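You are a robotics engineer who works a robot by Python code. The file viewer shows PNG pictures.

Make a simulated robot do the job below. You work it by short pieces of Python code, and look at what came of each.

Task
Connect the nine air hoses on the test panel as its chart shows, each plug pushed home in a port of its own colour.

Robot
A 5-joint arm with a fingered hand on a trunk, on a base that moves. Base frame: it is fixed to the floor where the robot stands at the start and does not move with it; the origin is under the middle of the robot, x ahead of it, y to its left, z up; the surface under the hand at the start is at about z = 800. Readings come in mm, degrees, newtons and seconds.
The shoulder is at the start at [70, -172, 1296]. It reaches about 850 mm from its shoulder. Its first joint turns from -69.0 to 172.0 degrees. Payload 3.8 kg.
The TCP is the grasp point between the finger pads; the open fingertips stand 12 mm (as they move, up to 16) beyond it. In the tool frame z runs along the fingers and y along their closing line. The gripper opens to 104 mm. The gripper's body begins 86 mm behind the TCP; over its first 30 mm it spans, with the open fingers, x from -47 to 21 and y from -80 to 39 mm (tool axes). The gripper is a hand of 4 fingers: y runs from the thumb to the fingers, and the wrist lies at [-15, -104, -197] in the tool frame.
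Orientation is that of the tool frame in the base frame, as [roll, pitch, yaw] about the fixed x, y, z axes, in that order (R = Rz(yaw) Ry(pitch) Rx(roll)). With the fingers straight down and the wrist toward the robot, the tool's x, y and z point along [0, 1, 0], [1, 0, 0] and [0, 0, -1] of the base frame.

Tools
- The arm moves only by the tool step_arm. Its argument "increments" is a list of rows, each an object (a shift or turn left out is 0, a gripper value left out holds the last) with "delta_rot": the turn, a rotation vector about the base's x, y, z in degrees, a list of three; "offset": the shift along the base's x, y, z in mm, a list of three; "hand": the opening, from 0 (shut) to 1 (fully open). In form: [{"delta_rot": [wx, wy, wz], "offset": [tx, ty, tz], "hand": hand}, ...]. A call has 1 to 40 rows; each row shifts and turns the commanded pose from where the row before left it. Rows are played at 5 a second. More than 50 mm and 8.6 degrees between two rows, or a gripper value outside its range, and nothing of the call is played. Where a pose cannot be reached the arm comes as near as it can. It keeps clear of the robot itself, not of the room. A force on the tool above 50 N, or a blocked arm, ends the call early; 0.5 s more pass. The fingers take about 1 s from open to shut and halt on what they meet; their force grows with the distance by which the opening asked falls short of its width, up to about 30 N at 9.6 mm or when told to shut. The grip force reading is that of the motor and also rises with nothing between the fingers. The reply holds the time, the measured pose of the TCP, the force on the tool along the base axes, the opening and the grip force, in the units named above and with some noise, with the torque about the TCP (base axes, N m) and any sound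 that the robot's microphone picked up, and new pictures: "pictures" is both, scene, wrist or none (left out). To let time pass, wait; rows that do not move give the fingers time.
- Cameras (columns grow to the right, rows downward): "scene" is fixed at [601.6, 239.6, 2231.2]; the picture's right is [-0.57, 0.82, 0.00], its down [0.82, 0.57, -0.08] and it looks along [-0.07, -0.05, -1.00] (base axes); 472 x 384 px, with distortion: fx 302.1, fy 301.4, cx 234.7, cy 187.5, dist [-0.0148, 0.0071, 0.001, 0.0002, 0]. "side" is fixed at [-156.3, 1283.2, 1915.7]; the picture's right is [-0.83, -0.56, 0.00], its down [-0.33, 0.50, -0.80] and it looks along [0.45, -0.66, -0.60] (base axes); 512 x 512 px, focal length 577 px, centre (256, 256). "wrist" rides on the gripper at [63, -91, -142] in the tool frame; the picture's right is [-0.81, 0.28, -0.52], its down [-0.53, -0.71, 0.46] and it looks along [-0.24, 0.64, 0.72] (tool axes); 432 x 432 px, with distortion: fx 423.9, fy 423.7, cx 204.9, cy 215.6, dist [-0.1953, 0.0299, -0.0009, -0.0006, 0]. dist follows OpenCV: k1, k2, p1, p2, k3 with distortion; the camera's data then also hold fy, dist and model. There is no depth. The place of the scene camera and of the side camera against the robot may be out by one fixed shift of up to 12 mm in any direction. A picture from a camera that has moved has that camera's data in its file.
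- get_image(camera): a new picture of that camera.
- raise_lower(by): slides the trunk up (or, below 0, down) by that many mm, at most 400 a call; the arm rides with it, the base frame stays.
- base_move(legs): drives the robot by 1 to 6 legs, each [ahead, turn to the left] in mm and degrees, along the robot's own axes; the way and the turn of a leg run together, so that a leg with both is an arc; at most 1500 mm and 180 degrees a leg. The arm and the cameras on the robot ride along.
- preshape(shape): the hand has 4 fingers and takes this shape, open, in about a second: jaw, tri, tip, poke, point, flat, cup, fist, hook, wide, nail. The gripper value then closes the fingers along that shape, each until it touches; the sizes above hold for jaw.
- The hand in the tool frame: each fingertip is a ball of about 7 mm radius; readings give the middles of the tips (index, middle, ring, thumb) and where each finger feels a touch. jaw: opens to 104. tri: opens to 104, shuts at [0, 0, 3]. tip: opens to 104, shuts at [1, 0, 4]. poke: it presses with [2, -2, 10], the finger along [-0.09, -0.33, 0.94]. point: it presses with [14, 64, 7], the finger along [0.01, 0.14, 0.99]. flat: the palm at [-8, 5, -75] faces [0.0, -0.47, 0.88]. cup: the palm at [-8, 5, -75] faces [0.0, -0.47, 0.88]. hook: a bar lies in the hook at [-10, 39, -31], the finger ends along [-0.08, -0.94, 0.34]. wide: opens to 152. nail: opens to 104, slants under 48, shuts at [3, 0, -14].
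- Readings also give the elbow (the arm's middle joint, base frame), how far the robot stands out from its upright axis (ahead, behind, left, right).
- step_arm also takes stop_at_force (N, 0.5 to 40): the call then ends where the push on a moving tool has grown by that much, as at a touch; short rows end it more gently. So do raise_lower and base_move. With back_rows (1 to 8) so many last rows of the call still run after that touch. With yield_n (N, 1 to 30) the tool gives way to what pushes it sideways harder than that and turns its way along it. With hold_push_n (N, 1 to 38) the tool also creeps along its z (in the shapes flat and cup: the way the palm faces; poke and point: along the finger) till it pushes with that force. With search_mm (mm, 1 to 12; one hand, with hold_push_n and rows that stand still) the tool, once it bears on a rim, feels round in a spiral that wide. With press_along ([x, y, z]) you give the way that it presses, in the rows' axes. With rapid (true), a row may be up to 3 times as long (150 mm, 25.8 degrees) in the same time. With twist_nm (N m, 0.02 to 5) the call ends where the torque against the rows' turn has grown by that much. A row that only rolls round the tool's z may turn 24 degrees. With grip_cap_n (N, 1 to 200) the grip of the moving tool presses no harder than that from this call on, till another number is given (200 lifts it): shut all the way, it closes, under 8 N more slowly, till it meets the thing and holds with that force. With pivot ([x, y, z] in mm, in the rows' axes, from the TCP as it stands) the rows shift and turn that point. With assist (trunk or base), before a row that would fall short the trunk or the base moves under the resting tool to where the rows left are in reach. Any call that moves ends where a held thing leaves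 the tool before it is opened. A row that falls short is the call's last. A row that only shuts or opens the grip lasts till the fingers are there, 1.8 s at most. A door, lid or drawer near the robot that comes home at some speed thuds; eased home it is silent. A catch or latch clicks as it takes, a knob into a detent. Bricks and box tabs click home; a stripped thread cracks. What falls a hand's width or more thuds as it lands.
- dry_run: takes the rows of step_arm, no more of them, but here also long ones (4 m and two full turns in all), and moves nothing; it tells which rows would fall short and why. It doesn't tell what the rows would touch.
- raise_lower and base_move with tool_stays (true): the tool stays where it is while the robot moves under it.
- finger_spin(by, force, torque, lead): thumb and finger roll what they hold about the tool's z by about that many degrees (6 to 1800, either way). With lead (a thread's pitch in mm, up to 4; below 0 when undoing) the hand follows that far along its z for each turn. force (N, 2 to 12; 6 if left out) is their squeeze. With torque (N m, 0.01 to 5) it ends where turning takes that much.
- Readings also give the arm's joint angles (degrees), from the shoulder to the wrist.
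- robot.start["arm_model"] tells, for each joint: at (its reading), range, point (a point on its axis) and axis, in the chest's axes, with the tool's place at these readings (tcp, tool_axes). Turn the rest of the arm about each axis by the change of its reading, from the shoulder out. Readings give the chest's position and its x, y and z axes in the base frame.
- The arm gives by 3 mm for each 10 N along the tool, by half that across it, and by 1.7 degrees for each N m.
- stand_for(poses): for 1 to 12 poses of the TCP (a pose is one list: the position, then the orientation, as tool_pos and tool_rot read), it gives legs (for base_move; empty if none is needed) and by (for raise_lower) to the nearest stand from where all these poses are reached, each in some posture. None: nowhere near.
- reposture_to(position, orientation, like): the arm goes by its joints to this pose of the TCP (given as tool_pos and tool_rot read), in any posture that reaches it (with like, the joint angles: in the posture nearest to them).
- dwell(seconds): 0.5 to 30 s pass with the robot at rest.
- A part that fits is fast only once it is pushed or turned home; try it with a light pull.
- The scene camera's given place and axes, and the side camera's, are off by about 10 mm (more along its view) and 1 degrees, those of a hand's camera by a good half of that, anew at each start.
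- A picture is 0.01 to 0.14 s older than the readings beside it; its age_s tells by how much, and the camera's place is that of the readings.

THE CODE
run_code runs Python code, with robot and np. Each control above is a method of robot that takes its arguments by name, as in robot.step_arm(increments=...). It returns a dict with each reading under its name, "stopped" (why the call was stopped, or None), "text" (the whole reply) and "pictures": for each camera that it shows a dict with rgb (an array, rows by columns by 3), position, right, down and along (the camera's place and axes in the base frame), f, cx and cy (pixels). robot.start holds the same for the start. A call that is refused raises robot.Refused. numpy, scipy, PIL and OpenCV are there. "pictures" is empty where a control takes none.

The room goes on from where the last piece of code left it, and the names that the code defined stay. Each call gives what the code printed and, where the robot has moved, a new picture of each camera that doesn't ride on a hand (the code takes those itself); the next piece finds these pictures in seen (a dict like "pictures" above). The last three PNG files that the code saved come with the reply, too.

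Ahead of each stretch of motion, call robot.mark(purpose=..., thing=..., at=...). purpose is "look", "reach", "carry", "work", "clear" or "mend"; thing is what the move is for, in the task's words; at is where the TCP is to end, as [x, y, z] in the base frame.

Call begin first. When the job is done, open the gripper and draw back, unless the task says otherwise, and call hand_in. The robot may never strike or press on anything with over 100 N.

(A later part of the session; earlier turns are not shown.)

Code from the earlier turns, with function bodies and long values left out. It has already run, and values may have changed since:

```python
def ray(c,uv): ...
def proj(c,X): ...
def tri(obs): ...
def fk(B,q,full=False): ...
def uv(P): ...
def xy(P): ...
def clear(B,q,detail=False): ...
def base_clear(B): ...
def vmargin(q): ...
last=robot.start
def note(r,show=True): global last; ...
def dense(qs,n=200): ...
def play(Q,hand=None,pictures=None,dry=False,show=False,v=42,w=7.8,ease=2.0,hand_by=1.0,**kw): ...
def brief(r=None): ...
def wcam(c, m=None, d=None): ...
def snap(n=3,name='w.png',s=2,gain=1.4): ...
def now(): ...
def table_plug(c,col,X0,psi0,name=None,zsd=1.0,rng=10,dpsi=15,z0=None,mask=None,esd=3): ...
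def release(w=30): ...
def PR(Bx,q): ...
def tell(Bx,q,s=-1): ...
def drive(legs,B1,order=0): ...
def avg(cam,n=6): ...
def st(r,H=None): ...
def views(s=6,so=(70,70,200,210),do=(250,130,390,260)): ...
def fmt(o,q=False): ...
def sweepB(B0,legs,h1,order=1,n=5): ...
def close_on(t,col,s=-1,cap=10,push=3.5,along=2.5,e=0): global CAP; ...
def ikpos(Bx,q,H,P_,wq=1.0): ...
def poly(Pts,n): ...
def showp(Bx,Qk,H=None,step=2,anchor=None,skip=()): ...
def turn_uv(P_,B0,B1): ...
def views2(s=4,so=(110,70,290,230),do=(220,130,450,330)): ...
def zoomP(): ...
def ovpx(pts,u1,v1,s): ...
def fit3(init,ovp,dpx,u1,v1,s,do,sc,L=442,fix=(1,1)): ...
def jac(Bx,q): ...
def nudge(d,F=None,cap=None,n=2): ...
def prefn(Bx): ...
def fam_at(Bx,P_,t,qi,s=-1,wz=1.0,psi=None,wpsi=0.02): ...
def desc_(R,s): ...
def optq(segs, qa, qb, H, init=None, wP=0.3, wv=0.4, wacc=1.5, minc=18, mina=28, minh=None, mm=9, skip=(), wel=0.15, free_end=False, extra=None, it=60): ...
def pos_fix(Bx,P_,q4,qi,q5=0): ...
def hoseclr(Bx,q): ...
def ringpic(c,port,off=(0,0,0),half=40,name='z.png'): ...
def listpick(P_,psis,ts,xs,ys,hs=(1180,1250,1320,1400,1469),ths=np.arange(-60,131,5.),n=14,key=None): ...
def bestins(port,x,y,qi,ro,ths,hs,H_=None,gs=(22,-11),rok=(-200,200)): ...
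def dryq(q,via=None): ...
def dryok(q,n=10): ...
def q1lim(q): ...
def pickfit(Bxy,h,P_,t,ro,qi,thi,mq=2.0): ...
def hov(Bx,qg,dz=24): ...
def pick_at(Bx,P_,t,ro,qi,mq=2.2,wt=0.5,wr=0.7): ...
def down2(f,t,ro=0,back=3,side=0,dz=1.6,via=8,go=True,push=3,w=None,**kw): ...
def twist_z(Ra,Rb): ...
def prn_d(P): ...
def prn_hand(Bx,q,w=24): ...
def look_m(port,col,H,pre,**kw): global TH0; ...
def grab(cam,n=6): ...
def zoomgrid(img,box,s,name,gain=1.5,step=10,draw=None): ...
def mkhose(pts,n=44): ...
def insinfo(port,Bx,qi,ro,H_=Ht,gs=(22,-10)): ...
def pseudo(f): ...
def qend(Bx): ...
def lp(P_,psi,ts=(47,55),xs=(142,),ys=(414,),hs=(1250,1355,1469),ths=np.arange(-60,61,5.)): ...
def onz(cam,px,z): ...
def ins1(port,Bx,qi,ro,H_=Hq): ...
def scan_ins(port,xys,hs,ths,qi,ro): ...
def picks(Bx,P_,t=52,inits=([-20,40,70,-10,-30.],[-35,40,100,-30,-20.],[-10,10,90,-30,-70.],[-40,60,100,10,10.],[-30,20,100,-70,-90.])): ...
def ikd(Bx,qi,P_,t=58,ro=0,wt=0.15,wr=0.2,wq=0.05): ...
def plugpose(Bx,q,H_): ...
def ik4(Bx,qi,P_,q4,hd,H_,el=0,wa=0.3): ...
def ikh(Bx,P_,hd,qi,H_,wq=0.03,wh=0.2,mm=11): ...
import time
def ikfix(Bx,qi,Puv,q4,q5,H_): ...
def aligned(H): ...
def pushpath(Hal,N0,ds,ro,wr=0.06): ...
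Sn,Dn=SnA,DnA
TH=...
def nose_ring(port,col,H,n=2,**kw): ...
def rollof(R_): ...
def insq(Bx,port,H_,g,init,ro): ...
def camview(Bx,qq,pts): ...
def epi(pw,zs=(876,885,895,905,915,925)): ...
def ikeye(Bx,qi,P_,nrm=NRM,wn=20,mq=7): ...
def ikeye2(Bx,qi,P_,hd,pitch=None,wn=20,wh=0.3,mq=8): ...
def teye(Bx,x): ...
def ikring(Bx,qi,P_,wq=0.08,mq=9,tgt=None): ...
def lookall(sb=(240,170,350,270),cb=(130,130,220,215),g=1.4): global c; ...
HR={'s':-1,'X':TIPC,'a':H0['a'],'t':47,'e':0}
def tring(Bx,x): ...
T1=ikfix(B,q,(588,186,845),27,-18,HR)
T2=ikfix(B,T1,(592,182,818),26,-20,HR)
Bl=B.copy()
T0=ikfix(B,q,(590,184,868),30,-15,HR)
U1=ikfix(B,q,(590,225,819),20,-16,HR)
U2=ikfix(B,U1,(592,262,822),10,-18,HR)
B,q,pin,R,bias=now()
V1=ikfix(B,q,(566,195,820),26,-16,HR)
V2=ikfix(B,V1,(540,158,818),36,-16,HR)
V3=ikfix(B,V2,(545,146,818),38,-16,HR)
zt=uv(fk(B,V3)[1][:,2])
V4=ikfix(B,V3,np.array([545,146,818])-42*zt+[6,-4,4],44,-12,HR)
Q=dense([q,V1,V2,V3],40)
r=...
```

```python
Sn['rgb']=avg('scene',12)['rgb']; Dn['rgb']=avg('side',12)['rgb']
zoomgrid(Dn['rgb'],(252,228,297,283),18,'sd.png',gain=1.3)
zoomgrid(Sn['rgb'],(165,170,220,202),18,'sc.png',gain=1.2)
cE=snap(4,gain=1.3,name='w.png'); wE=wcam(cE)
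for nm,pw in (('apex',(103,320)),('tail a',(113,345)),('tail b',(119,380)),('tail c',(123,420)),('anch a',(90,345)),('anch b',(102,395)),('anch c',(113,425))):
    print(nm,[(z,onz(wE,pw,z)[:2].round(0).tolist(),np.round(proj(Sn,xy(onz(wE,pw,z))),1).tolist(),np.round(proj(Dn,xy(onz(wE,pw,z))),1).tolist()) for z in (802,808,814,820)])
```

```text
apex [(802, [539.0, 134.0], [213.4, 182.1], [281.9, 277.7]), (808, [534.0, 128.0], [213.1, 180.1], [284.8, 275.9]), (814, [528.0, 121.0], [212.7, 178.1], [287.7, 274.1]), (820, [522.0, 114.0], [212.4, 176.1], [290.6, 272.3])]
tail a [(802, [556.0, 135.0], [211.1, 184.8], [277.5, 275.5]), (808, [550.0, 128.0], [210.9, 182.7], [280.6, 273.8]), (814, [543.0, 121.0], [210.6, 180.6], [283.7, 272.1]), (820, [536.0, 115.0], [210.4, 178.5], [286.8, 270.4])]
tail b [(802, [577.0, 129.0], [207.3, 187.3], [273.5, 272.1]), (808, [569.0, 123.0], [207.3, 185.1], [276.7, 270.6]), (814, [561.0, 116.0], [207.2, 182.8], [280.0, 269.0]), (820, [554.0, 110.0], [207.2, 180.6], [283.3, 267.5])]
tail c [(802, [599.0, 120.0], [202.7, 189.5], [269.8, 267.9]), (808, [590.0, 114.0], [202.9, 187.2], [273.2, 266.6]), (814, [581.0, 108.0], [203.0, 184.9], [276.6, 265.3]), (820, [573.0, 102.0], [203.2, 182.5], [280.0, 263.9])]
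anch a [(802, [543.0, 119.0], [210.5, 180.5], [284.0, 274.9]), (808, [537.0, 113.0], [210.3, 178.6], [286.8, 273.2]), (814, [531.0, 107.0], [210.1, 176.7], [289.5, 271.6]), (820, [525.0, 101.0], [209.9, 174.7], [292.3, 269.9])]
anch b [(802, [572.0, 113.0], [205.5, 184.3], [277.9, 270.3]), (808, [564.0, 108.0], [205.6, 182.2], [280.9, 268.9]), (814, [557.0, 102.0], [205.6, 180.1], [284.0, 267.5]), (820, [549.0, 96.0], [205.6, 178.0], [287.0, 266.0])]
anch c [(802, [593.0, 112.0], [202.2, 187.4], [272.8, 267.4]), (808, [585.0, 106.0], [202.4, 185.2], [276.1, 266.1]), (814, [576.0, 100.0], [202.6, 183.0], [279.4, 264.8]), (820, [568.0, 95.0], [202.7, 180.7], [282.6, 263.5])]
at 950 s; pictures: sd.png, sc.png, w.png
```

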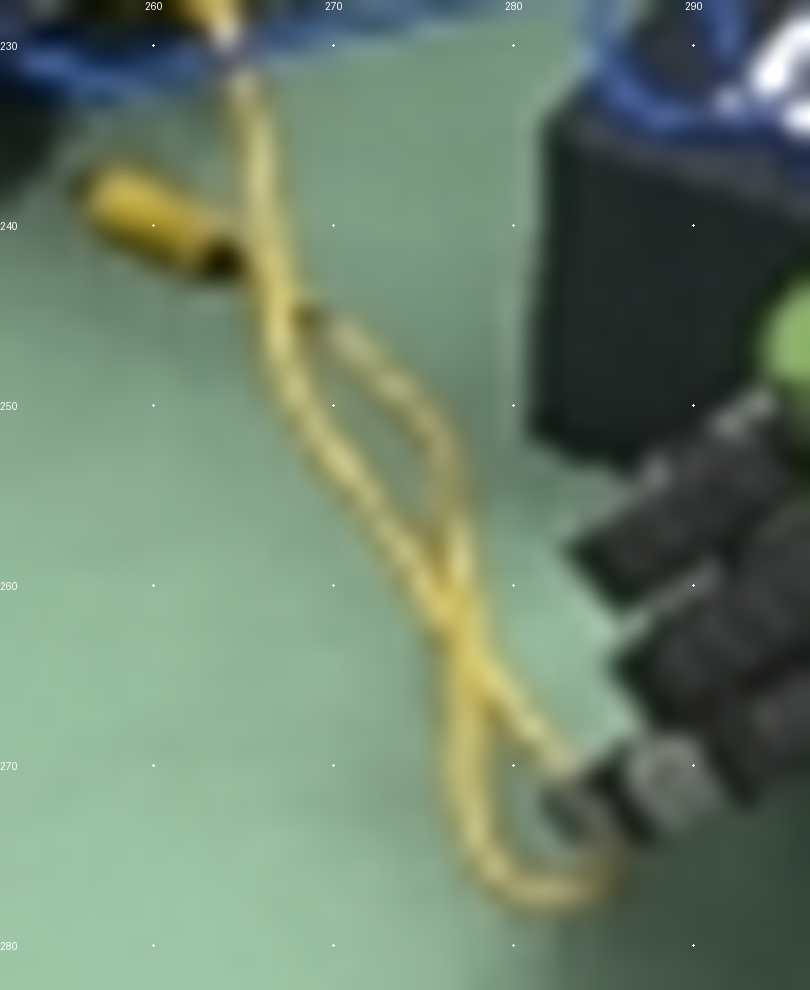

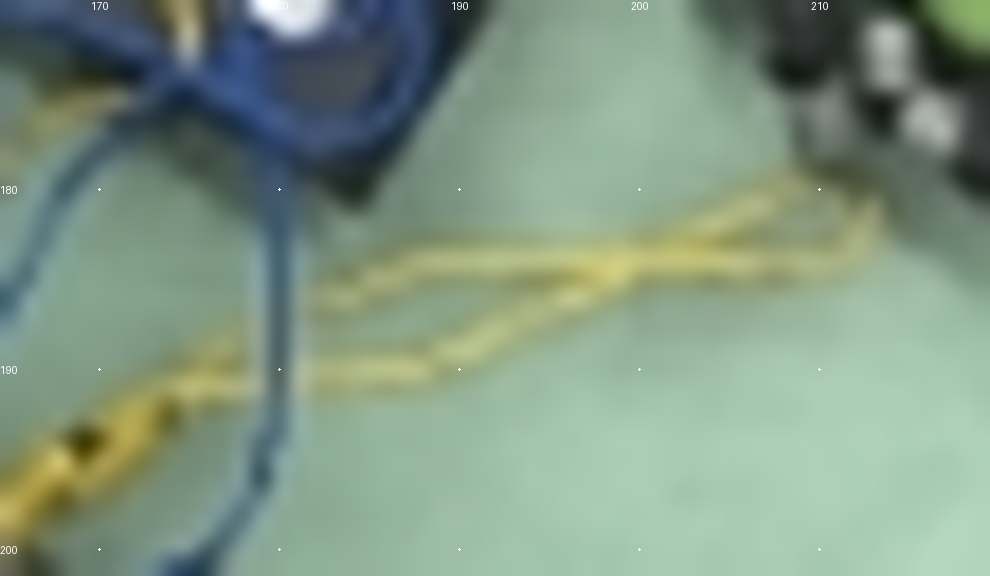

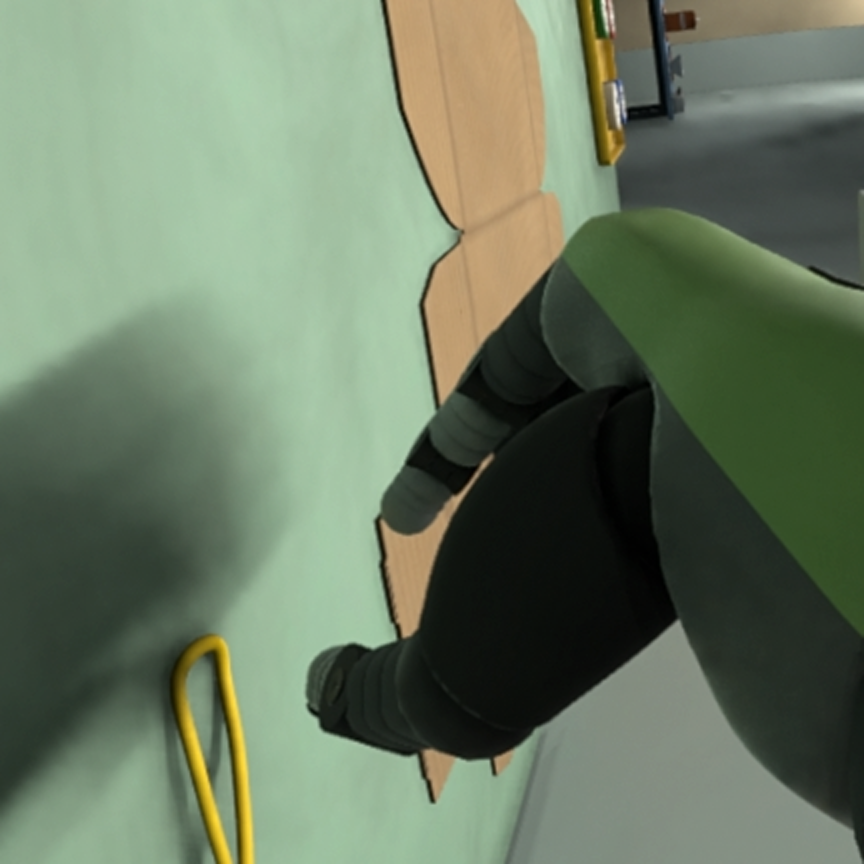

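```python
def on2(ps,curveD):
    best=None
    for z in np.arange(798,870,0.5):
        P_=onz(Sn,ps,z); pd=proj(Dn,xy(P_))
        cd=np.array(curveD,float); ds=[]
        for a_,b_ in zip(cd[:-1],cd[1:]):
            t_=np.clip((pd-a_)@(b_-a_)/((b_-a_)@(b_-a_)),0,1); ds.append(np.linalg.norm(pd-a_-t_*(b_-a_)))
        if best is None or min(ds)<best[0]: best=(round(min(ds),2),P_.round(1),pd.round(1))
    return best
tailD=[(265,242.5),(270,245.2),(273.5,248.7),(276,252),(276.7,257),(277.2,262),(277.4,268),(278,274)]
anchD=[(264.7,231),(266,238),(266.6,244),(268,249.5),(271.5,254.5),(275,259.7),(279,265.5),(283,270)]
for ps in ((177,188.6),(183,186.1),(187.5,184.1),(191,183.9),(195,183.9),(199,183.9),(204,184),(209,184.2)): print('tail',ps,on2(ps,tailD))
for ps in ((178,190.7),(184,190.1),(188.5,189.7),(193,187.3),(196,185.8),(203,182.6),(207,180.7)): print('anch',ps,on2(ps,anchD))
print(tri([(Sn,(170,195)),(Dn,(260,239.7))])[0], uv(tri([(Sn,(173.6,192.4)),(Dn,(263.7,242))])[0]))
```

```text
tail (177, 188.6) (np.float64(0.02), array([675.1,  26.8, 805.5]), array([269.3, 244.9]))
tail (183, 186.1) (np.float64(0.03), array([647.5,  41.1, 811.5]), array([273.2, 248.5]))
tail (187.5, 184.1) (np.float64(0.21), array([627.1,  48.4, 798. ]), array([276.7, 255.2]))
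tail (191, 183.9) (np.float64(0.41), array([615.5,  60.2, 798. ]), array([277.2, 258.2]))
tail (195, 183.9) (np.float64(0.4), array([603. ,  74.4, 798. ]), array([277.6, 261.7]))
tail (199, 183.9) (np.float64(0.48), array([590.5,  90.7, 812.5]), array([277.7, 262. ]))
tail (204, 184) (np.float64(0.44), array([575.5, 111. , 831.5]), array([277.6, 262. ]))
tail (209, 184.2) (np.float64(0.26), array([561.2, 131.2, 850.5]), array([277.5, 261.9]))
anch (178, 190.7) (np.float64(0.0), array([676.9,  43.4, 841.5]), array([266., 238.]))
anch (184, 190.1) (np.float64(0.0), array([657.9,  58.8, 821. ]), array([267.4, 247.3]))
anch (188.5, 189.7) (np.float64(0.01), array([642.5,  74.1, 826.5]), array([268.2, 249.9]))
anch (193, 187.3) (np.float64(0.0), array([620.7,  81.1, 818.5]), array([272.1, 255.4]))
anch (196, 185.8) (np.float64(0.01), array([606.4,  86.2, 813.5]), array([274.6, 259.1]))
anch (203, 182.6) (np.float64(0.01), array([573.6, 100. , 807.5]), array([280. , 266.7]))
anch (207, 180.7) (np.float64(0.25), array([554.5, 108.3, 809. ]), array([283.3, 270. ]))
[717.9  -48.87 803.88] [698.92  27.02 806.39]
at 950 s; pictures: none, as the robot has not moved
```

```python
B,q,pin,R,bias=now()
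INI=([-20,40,70,-10,-30.],[-35,45,55,35,-10],[-22,56,91,-66,43],[-10,30,90,-45,-20],[-10,10,90,-30,-70.])
t0=time.time()
for th in (52.2,45,38,30,22):
    for h in (1300,1360,1420,1480):
        Bx=np.array([B[0],B[1],th,h])
        for t in (35,50):
            for qq,d in picks(Bx,(605,72),t,inits=INI):
                hd=d[0]+5.6
                if -85<hd<-18:
                    cl=clear(Bx,qq,True); mc={k:v for k,v in cl.items() if not k.startswith('table') and v<25}
                    print(th,h,'t %.0f hd(uv) %.0f roll %.0f'%(d[1],hd,d[2]),qq.round(0),'m %.0f prn %d'%(vmargin(qq[None])[0],min(a for a,b in prn_hand(Bx,qq))),mc)
print(time.time()-t0)
```

```text
52.2 1300 t 35 hd(uv) -73 roll 0 [-56.  72.  96. -57.  86.] m 10 prn 31 {}
52.2 1480 t 35 hd(uv) -27 roll -0 [-11.  38.  17.  32.   3.] m 15 prn 13 {'printer_hand': 3}
45 1300 t 35 hd(uv) -75 roll -0 [-36.  61.  96. -61.  62.] m 30 prn 32 {}
45 1420 t 35 hd(uv) -22 roll 0 [-27.  46.  56.  13.   8.] m 39 prn 8 {'printer_hand': -1}
45 1480 t 35 hd(uv) -33 roll 0 [-11.  37.  33.  17.   1.] m 31 prn 19 {'printer_hand': 9}
45 1480 t 47 hd(uv) -21 roll -2 [ -0.  34.   9.  39. -20.] m 7 prn 15 {'printer_hand': 4}
38 1300 t 33 hd(uv) -69 roll -1 [-26.  55.  96. -56.  42.] m 40 prn 30 {}
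38 1360 t 35 hd(uv) -29 roll -0 [-31.  53.  78.  -6.  15.] m 35 prn 15 {'printer_hand': 5}
38 1420 t 35 hd(uv) -36 roll -0 [-19.  41.  64.  -5.   6.] m 47 prn 21 {'printer_hand': 13}
38 1480 t 35 hd(uv) -40 roll -0 [-6. 33. 39.  6. -3.] m 37 prn 21 {'printer_hand': 16}
38 1480 t 50 hd(uv) -24 roll -0 [  4.  30.  14.  35. -27.] m 12 prn 18 {'printer_hand': 7}
30 1300 t 35 hd(uv) -57 roll 0 [-17.  47.  95. -46.  18.] m 49 prn 26 {}
30 1360 t 35 hd(uv) -49 roll 0 [-15.  40.  82. -30.   7.] m 51 prn 24 {}
30 1360 t 50 hd(uv) -21 roll 0 [-20.  42.  75.   0. -16.] m 46 prn 14 {'printer_hand': 3}
30 1420 t 35 hd(uv) -46 roll -0 [ -8.  34.  65. -17.  -3.] m 57 prn 23 {'printer_hand': 23}
30 1420 t 50 hd(uv) -25 roll -0 [-11.  33.  58.   7. -24.] m 55 prn 18 {'printer_hand': 8}
30 1480 t 35 hd(uv) -46 roll 0 [  3.  28.  40.  -1. -11.] m 38 prn 23 {'printer_hand': 22}
30 1480 t 50 hd(uv) -29 roll -0 [  6.  26.  25.  24. -32.] m 23 prn 19 {'printer_hand': 13}
22 1300 t 35 hd(uv) -58 roll -0 [ -5.  35.  93. -49.  -1.] m 51 prn 26 {}
22 1300 t 50 hd(uv) -33 roll -0 [-13.  38.  92. -24. -19.] m 52 prn 20 {'printer_hand': 18}
22 1360 t 35 hd(uv) -53 roll 0 [ -4.  30.  80. -35.  -8.] m 53 prn 25 {}
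22 1360 t 50 hd(uv) -32 roll -0 [ -9.  31.  77. -13. -27.] m 54 prn 20 {'printer_hand': 17}
22 1420 t 35 hd(uv) -51 roll 0 [  1.  26.  63. -21. -14.] m 49 prn 24 {}
22 1420 t 50 hd(uv) -33 roll -0 [ -2.  26.  59.  -1. -33.] m 49 prn 20 {'printer_hand': 18}
22 1480 t 35 hd(uv) -50 roll 0 [ 11.  22.  37.  -3. -20.] m 35 prn 24 {}
22 1480 t 50 hd(uv) -35 roll -0 [ 13.  21.  24.  19. -39.] m 22 prn 20 {'printer_hand': 20}
11.856906414031982
at 950 s; pictures: none, as the robot has not moved
```

```python
B1=np.array([B[0],B[1],44.0,1480.])
qt=picks(B1,(605,72),34,inits=([-11,37,33,17,1.],))[0][0]; print(tring(B1,qt),desc_(PR(B1,qt)[1],-1))
qhv=ikfix(B1,qt,(590,84,850),qt[3]-3,qt[4],HR); print(tring(B1,qhv),camview(B1,qhv,[(605,72,808),(590,91,814),(620,81,818)]))
Ba=B.copy(); Ba[3]=1480
print('before turn',tring(Ba,q),'\n   ',tring(Ba,qhv))
Bb=B1.copy(); print('turned first',tring(Bb,q))
for k in dense([q,qhv],6): print('  ',tring(Bb,k))
```

```text
[604.  72. 808.] d 124 q [-11.  36.  36.  13.   3.] m 34 fing -35/-56 x [-0.7  0.5 -0.6] roll -0 [20, 56, 43] {'table_hand': 21, 'printer_hand': 11} {'y4': (10, 10, [570.0, 35.0, 842.0])} [np.float64(-40.88545759628556), np.float64(34.00000000000001), np.float64(-4.832490056460219e-15)]
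[590.  84. 850.] d 127 q [-25.  42.  56.  10.   3.] m 41 fing -24/-54 x [-0.7  0.3 -0.6] roll -1 [31, 65, 52] {'printer_hand': 23} {} (array([431.,  55., 931.]), [[140.0, 324.0], [139.0, 279.0], [176.0, 312.0]])
before turn [521. 137. 903.] d 215 q [-45.  49.  60.  44. -12.] m 21 fing 24/-49 x [-0.7 -0.2 -0.7] roll 3 [90, 91, 95] {} {} 
    [610. 174. 850.] d 175 q [-25.  42.  56.  10.   3.] m 41 fing -16/-54 x [-0.8  0.2 -0.6] roll -1 [110, 130, 119] {} {}
turned first [497.  60. 903.] d 211 q [-45.  49.  60.  44. -12.] m 21 fing 16/-49 x [-0.7 -0.1 -0.7] roll 3 [33, 51, 36] {} {}
   [497.  60. 903.] d 211 q [-45.  49.  60.  44. -12.] m 21 fing 16/-49 x [-0.7 -0.1 -0.7] roll 3 [33, 51, 36] {} {}
   [519.  64. 890.] d 188 q [-41.  47.  59.  37.  -9.] m 25 fing 8/-50 x [-0.8 -0.  -0.6] roll 2 [23, 47, 31] {} {}
   [540.  67. 878.] d 167 q [-37.  46.  58.  31.  -6.] m 29 fing -1/-51 x [-0.8  0.  -0.6] roll 1 [20, 45, 32] {'printer_hand': 22} {}
   [559.  72. 867.] d 150 q [-33.  45.  58.  24.  -3.] m 33 fing -8/-52 x [-0.8  0.1 -0.6] roll 0 [21, 49, 35] {'printer_hand': 16} {'b3': (12, 10, [549.0, 26.0, 899.0])}
   [576.  77. 858.] d 137 q [-29.  43.  57.  17.  -0.] m 37 fing -16/-53 x [-0.8  0.2 -0.6] roll -0 [25, 56, 45] {'printer_hand': 16} {}
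   [590.  84. 850.] d 127 q [-25.  42.  56.  10.   3.] m 41 fing -24/-54 x [-0.7  0.3 -0.6] roll -1 [31, 65, 52] {'printer_hand': 23} {}
at 950 s; pictures: none, as the robot has not moved
```

```python
import time,inspect
B,q,pin,R,bias=now()
print(B,q,pin,bias)
print(B1,qt,qhv)
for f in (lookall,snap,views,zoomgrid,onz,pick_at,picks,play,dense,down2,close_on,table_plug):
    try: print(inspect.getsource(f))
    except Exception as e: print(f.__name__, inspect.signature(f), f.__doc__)
```

```text
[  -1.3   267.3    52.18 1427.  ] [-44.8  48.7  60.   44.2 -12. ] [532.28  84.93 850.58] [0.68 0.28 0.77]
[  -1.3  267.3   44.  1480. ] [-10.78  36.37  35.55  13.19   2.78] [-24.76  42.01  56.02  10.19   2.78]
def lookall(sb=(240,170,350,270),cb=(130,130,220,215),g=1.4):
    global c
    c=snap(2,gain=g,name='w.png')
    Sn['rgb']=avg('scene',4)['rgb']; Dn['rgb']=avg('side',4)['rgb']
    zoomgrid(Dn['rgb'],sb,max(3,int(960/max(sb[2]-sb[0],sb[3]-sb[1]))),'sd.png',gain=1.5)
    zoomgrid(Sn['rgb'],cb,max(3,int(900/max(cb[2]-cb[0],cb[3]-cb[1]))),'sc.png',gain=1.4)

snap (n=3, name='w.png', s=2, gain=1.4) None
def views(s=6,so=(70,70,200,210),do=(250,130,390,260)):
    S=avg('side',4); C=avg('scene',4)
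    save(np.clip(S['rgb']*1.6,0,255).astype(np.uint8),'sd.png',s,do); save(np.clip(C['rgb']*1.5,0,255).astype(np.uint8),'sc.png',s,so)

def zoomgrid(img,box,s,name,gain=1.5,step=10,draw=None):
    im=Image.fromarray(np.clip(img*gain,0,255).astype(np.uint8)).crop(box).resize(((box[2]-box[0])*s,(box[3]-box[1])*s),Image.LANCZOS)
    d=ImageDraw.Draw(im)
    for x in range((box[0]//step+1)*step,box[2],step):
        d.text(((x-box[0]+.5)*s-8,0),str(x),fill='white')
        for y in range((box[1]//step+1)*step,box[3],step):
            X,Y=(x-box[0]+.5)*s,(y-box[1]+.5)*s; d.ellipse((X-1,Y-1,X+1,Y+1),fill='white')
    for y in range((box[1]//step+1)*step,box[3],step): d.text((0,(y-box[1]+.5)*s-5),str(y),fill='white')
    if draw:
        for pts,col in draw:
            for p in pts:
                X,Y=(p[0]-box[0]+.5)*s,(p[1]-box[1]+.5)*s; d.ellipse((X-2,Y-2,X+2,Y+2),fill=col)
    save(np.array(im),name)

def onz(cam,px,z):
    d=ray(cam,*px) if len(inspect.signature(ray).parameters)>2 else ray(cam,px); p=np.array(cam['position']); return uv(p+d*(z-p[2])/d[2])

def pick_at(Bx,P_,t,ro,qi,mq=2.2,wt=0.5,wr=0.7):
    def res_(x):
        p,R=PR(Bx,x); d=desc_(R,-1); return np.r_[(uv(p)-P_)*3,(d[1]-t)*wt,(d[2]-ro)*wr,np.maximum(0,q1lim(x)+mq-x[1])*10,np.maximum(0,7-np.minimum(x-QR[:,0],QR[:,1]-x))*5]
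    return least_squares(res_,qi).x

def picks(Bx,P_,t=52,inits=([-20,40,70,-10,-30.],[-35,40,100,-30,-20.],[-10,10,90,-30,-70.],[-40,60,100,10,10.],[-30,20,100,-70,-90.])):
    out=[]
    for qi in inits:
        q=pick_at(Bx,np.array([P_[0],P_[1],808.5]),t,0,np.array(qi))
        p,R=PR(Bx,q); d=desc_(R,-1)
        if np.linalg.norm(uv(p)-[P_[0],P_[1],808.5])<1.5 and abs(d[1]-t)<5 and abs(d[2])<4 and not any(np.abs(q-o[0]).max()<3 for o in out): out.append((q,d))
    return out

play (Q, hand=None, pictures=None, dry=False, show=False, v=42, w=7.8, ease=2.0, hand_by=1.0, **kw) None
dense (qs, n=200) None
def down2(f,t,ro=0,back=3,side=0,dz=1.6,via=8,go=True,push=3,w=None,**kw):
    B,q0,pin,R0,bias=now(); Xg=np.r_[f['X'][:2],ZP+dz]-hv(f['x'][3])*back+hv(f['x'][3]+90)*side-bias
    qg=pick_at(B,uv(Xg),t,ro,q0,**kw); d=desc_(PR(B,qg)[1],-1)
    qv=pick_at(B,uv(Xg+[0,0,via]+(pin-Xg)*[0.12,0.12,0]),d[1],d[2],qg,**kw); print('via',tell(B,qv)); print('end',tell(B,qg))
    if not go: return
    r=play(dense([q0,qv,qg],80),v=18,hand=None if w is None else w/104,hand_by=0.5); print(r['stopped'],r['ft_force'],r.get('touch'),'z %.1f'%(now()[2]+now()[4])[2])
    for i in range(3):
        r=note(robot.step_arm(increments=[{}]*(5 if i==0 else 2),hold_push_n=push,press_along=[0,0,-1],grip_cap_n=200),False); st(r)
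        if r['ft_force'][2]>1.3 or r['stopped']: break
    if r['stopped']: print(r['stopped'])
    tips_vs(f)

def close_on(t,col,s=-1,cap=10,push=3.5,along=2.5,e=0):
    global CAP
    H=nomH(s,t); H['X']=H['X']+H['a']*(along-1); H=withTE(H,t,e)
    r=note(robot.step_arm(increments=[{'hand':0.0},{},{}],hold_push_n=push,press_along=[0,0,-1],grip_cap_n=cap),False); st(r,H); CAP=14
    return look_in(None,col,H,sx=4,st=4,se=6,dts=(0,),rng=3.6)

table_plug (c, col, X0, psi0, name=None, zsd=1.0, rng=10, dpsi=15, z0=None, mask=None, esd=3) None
at 950 s; pictures: none, as the robot has not moved
```

```python
lookall()
```

```text
at 950 s; pictures: w.png, sd.png, sc.png
```

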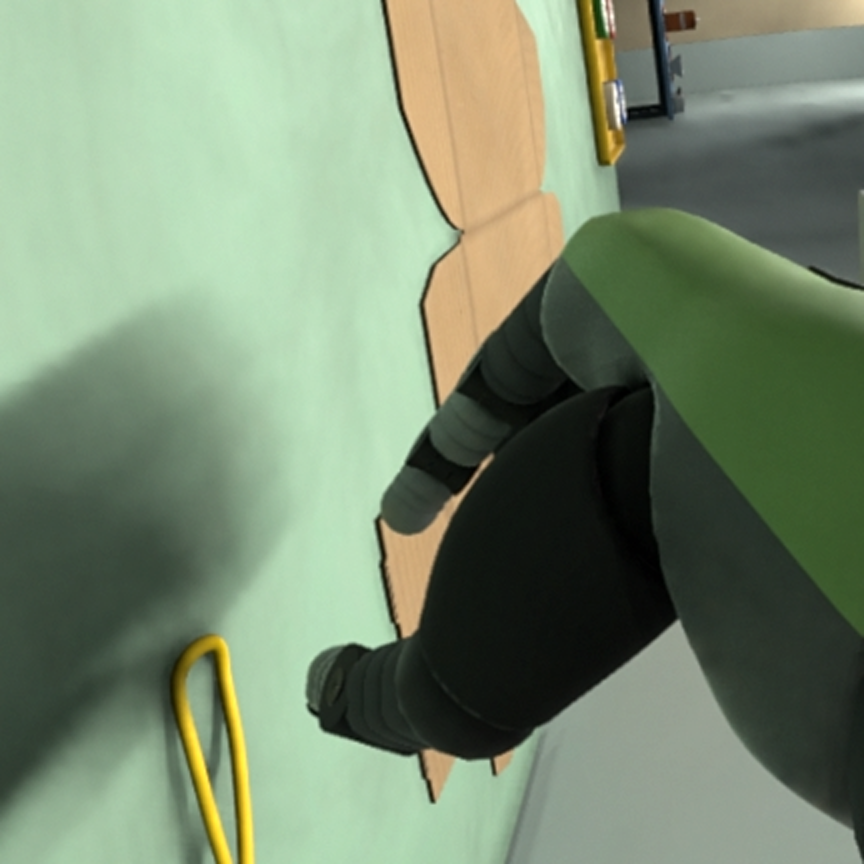

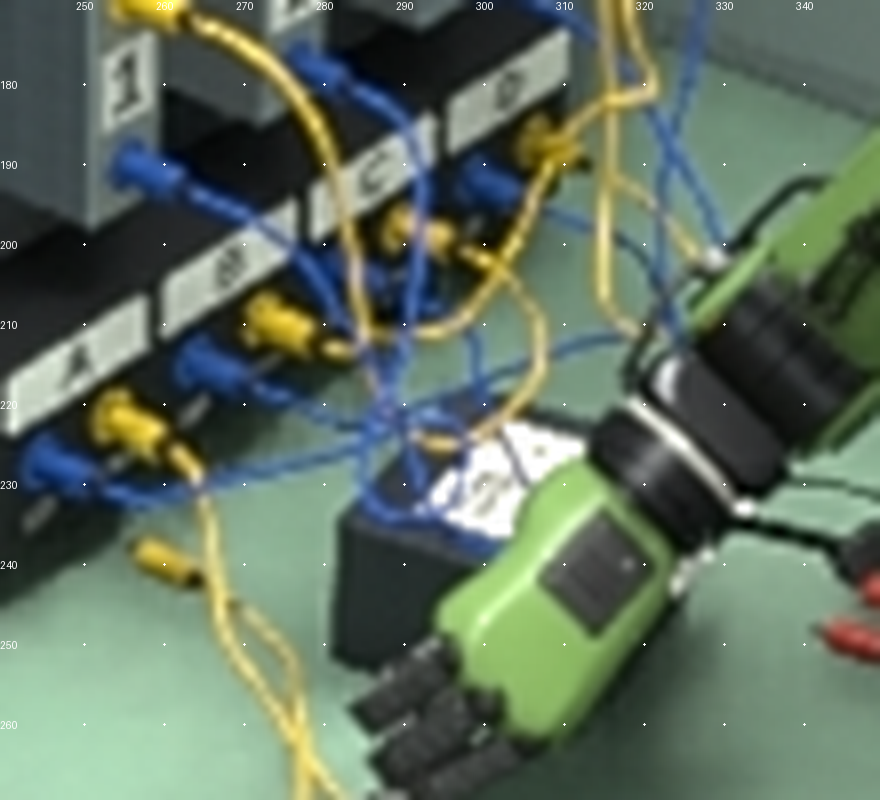

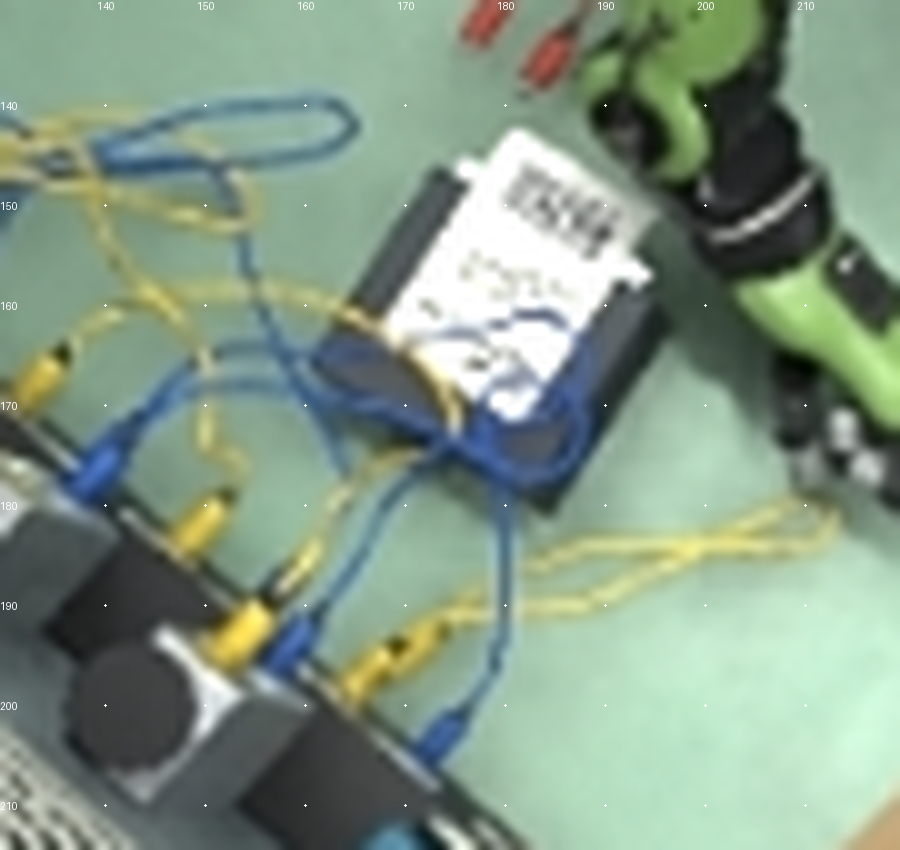

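```python
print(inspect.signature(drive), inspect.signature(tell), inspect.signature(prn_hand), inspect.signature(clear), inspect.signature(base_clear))
def sol(Bx,P_,t,qi):
    q=pick_at(Bx,np.array(P_,float),t,0,np.array(qi,float)); p,R=PR(Bx,q); d=desc_(R,-1)
    return q,d,np.linalg.norm(uv(p)-P_)
for th in (44,52,60,68):
    for h in (1330,1380,1430,1480):
        Bx=np.array([B[0],B[1],th,h])
        for t in (34,48):
            outs=[]
            for qi in ([-20,40,70,-10,-30.],[-35,40,100,-30,-20.],[-25,42,56,10,3],[-40,60,100,10,10.]):
                q_,d,e=sol(Bx,[535,160,812],t,qi)
                if e<2 and abs(d[2])<8 and not any(np.abs(q_-o).max()<3 for o in outs):
                    outs.append(q_); print(th,h,t,q_.round(0),np.round(d,0),'vm %.1f'%vmargin(q_[None])[0],'bc %.0f'%base_clear(Bx[None])[0])
```

```text
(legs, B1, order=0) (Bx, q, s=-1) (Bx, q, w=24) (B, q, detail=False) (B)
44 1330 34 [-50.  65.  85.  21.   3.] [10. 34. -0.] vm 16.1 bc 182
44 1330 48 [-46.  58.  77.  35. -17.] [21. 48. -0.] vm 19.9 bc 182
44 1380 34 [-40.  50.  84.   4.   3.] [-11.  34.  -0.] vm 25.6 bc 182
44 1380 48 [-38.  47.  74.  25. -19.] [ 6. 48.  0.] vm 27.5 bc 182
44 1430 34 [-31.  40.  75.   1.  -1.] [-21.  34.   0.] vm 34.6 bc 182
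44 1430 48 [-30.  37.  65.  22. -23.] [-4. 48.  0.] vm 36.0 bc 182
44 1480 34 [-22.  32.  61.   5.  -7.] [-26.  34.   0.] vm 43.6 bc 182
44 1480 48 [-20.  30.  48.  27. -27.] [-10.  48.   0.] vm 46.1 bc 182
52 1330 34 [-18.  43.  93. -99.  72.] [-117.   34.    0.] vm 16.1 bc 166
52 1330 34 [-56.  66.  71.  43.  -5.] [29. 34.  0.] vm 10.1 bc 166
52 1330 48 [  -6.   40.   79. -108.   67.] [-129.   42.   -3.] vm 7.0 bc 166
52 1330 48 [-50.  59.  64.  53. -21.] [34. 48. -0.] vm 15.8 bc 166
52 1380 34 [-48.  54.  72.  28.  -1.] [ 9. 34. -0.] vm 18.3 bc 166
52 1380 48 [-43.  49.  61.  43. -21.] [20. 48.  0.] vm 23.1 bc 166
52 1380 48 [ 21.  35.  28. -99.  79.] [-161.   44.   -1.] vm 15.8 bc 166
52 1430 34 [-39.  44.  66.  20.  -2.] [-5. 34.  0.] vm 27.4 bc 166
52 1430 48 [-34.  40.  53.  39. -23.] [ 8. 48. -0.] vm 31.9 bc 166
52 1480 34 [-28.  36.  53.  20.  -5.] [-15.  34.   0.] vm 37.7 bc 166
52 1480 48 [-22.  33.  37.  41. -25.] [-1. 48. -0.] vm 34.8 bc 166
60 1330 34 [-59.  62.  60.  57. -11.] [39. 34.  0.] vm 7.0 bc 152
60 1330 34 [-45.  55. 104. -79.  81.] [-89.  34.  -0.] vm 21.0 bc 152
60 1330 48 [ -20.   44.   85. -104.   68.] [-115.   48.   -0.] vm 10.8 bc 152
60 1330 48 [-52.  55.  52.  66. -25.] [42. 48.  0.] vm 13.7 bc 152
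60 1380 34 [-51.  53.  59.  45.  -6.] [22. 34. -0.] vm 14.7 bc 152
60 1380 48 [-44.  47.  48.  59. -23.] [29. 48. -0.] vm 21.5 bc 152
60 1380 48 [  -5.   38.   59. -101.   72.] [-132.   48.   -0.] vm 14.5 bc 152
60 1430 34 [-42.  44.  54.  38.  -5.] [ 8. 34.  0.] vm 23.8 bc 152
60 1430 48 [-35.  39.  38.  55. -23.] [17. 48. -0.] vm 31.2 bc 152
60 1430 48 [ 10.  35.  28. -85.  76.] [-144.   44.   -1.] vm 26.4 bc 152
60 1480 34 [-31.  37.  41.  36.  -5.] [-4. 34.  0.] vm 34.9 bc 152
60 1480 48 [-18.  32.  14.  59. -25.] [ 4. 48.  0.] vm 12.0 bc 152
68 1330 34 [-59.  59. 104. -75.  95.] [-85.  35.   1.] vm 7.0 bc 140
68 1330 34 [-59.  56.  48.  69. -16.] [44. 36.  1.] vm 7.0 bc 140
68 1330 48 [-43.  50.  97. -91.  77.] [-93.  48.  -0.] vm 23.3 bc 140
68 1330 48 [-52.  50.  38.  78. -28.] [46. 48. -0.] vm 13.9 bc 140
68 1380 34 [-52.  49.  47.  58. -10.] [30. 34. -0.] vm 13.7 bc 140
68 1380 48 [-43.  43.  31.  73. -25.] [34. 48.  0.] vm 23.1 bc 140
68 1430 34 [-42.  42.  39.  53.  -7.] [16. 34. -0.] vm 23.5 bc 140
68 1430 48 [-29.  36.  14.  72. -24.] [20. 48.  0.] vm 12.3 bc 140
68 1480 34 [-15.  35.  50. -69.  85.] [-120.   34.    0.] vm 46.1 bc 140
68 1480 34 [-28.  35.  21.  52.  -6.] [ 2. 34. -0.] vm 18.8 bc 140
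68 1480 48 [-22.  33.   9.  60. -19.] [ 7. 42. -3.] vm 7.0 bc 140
at 950 s; pictures: none, as the robot has not moved
```

```python
B,q,pin,R,bias=now()
Bm=B.copy(); Bm[3]=1480
for s_ in np.linspace(0,1,5):
    Bx=Bm.copy(); Bx[2]=B[2]+(44-B[2])*s_; print('turn',tell(Bx,q),'prn',np.round(prn_hand(Bx,q,33),0))
for s_ in np.linspace(0,1,7):
    qq=q+(qhv-q)*s_; print('arm',tell(B1,qq),'prn',np.round(prn_hand(B1,qq,33),0))
print(tell(B1,qt))
```

```text
turn [521. 137. 904.] q [-45.  49.  60.  44. -12.] hd/t/roll [14.5 40.8  3.4] {} [77, 136, 74] prn [[88 20]
 [91  6]
 [95  9]]
turn [516. 117. 904.] q [-45.  49.  60.  44. -12.] hd/t/roll [12.4 40.8  3.4] {} [64, 139, 64] prn [[72 20]
 [94  9]
 [79 20]]
turn [511.  98. 904.] q [-45.  49.  60.  44. -12.] hd/t/roll [10.4 40.8  3.4] {'printer_hand': 55} [47, 142, 52] prn [[57 19]
 [78 20]
 [63 20]]
turn [504.  79. 904.] q [-45.  49.  60.  44. -12.] hd/t/roll [ 8.3 40.8  3.4] {'printer_hand': 52} [32, 146, 42] prn [[41 19]
 [62 20]
 [48 19]]
turn [497.  60. 904.] q [-45.  49.  60.  44. -12.] hd/t/roll [ 6.3 40.8  3.4] {'printer_hand': 55, 'label_hand': 54} [23, 151, 36] prn [[30 19]
 [47 19]
 [33 19]]
arm [497.  60. 904.] q [-45.  49.  60.  44. -12.] hd/t/roll [ 6.3 40.8  3.4] {'printer_hand': 55, 'label_hand': 54} [23, 151, 36] prn [[30 19]
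 [47 19]
 [33 19]]
arm [516.  63. 892.] q [-41.  48.  59.  39. -10.] hd/t/roll [ 0.6 40.1  2.3] {'printer_hand': 38, 'label_hand': 48} [12, 140, 23] prn [[21 19]
 [43 20]
 [27 19]]
arm [534.  66. 882.] q [-38.  46.  59.  33.  -7.] hd/t/roll [-5.1 39.4  1.4] {'printer_hand': 26, 'label_hand': 45} [9, 131, 19] prn [[16 19]
 [42 20]
 [27 20]]
arm [551.  70. 873.] q [-35.  45.  58.  27.  -5.] hd/t/roll [-11.   38.7   0.6] {'printer_hand': 19, 'label_hand': 46} [11, 122, 14] prn [[16 19]
 [46 20]
 [31 20]]
arm [565.  74. 864.] q [-31.  44.  57.  22.  -2.] hd/t/roll [-16.9  37.9   0.1] {'printer_hand': 15, 'label_hand': 53} [15, 114, 11] prn [[18 20]
 [52 10]
 [38 10]]
arm [579.  78. 857.] q [-28.  43.  57.  16.   0.] hd/t/roll [-22.8  36.9  -0.4] {'printer_hand': 17, 'label_hand': 58} [17, 108, 17] prn [[22 20]
 [57  9]
 [45  9]]
arm [591.  84. 850.] q [-25.  42.  56.  10.   3.] hd/t/roll [-28.7  35.8  -0.8] {'printer_hand': 23} [23, 105, 20] prn [[28 19]
 [65  9]
 [52  9]]
[605.  72. 808.] q [-11.  36.  36.  13.   3.] hd/t/roll [-40.9  34.   -0. ] {'table_hand': 21, 'printer_hand': 11, 'label_hand': 56} [0, 70, 10]
at 950 s; pictures: none, as the robot has not moved
```

```python
robot.mark(purpose='mend',thing=TH,at=[round(float(x)) for x in PR(B1,qt)[0]])
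r=note(robot.raise_lower(by=round(1480-float(B[3]),1)),False); print(r['stopped'])
B,q,pin,R,bias=now()
r=play(dense([q,qhv],100),v=38,hand=26/104); print(r['stopped'],r['ft_force'])
r=note(robot.base_move(legs=[[0,round(44-float(now()[0][2]),2)]]),False); print(r['stopped'])
B,q,pin,R,bias=now(); print(B,tell(B,q))
lookall(sb=(240,200,340,300),cb=(150,150,230,220))
```

```text
None
None [-0.5, -0.1, 0.5]
None
[  -0.1   266.9    43.95 1479.4 ] [592.  82. 850.] q [-25.  42.  56.  10.   3.] hd/t/roll [-28.6  35.9  -0.8] {'printer_hand': 21} [21, 105, 18]
at 954 s; pictures: scene, side, w.png, sd.png, sc.png
```

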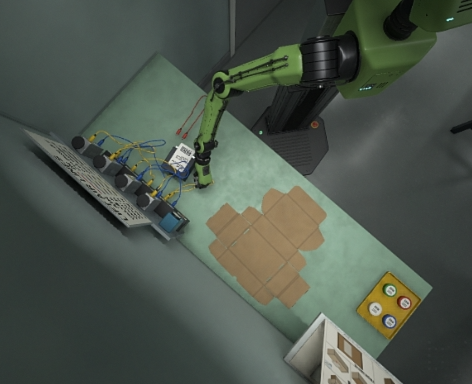

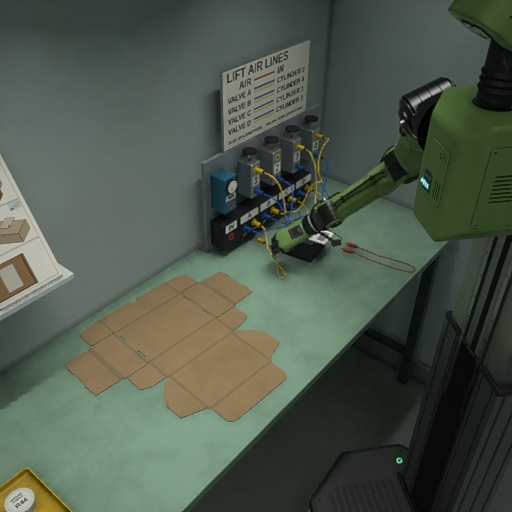

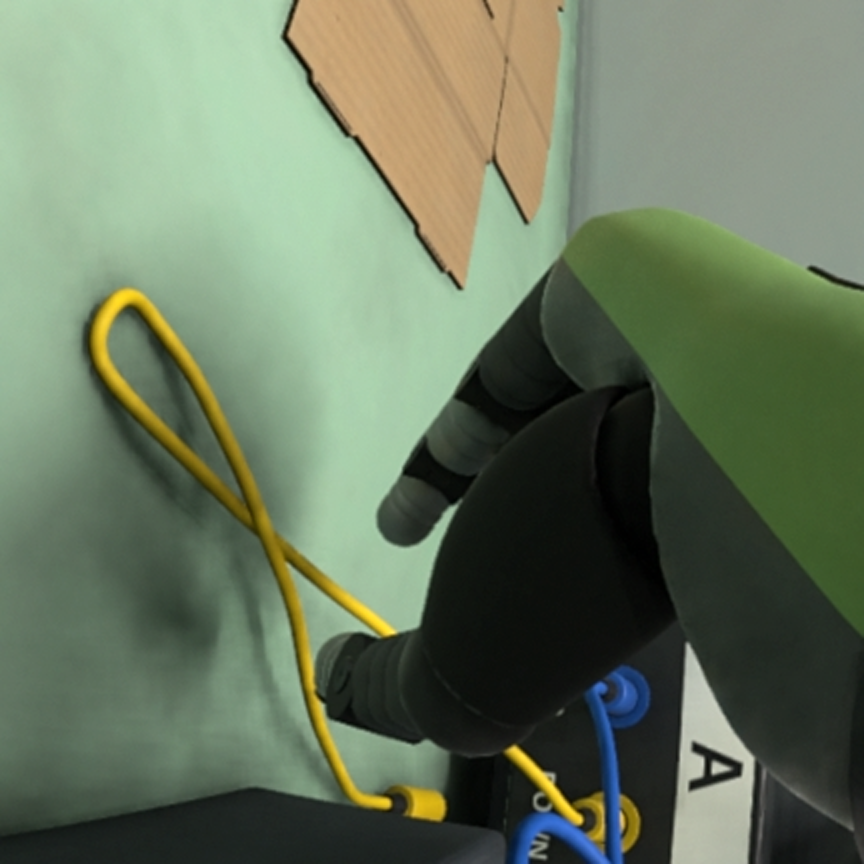

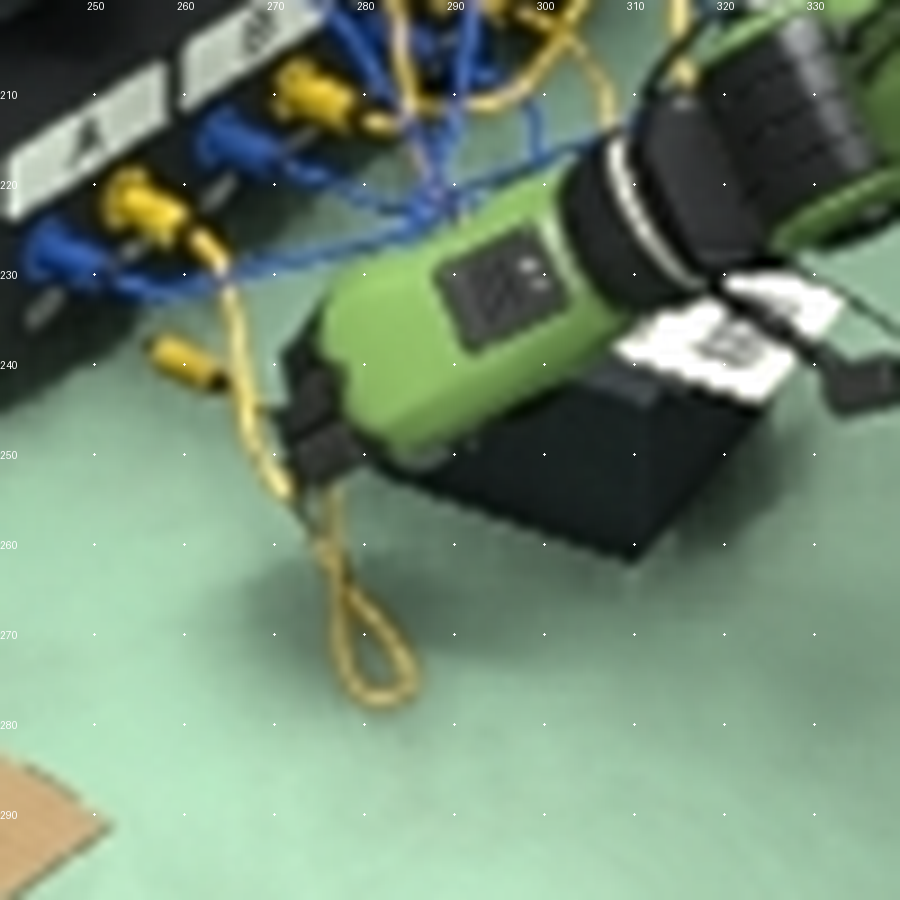

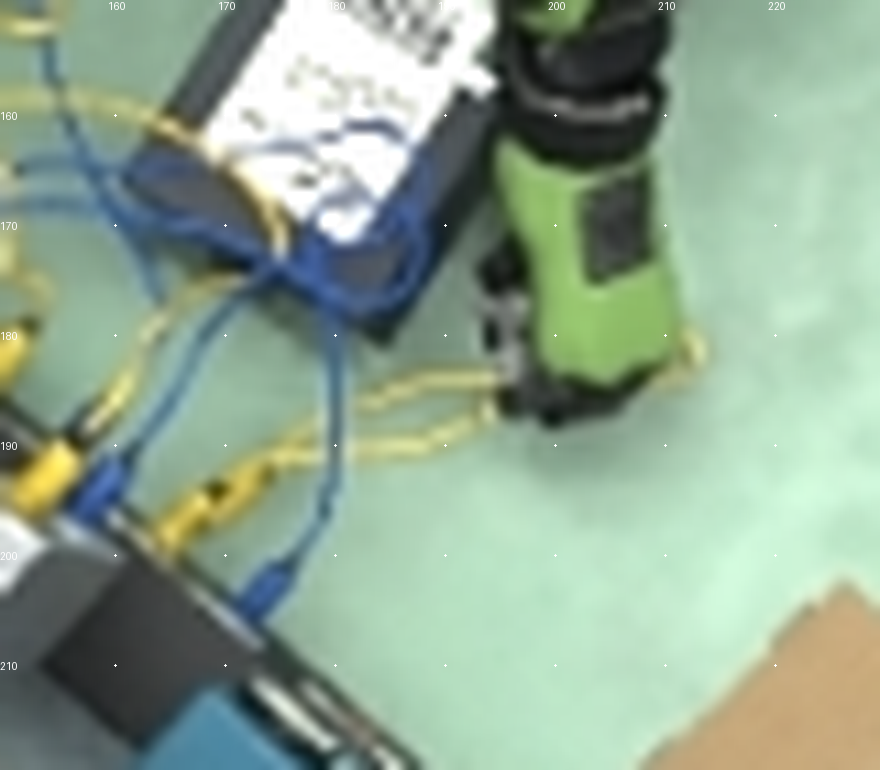

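```python
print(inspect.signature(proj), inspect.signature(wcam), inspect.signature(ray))
c=snap(4,gain=1.4,name='w.png')
cw=c
tail=np.array([(566,120,810),(578,106,816),(590,91,816),(603,75,809),(612,63,805),(627,48,802),(675,27,802),(719,22,807)],float)
leg=np.array([(702,26,868),(677,43,841),(642,74,826),(621,81,818),(606,86,813),(539,134,802)],float)
def pj(cam,Puv): return np.array([proj(cam,xy(p)) for p in Puv])
print(pj(c,tail).round(0)); print(pj(c,leg).round(0))
zoomgrid(c['rgb'],(30,130,330,430),3,'z.png',gain=1.5,step=20,draw=[(pj(c,tail),'red'),(pj(c,leg),'blue')])
print(np.array(c['position']), uv(np.array(c['position'])))
print(last.get('fingertips'), [k for k in last.keys()])
```

```text
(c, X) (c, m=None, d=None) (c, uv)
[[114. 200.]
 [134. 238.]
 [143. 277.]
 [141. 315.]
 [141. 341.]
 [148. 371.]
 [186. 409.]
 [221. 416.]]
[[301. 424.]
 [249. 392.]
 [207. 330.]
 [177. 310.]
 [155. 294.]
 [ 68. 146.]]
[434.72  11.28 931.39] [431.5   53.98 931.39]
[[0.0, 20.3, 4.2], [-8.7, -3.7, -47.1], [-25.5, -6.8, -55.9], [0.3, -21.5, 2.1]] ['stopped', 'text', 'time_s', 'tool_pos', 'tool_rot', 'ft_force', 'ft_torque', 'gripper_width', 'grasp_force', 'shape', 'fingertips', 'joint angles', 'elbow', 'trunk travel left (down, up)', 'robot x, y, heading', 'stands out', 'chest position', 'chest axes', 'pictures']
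at 954 s; pictures: w.png, z.png
```

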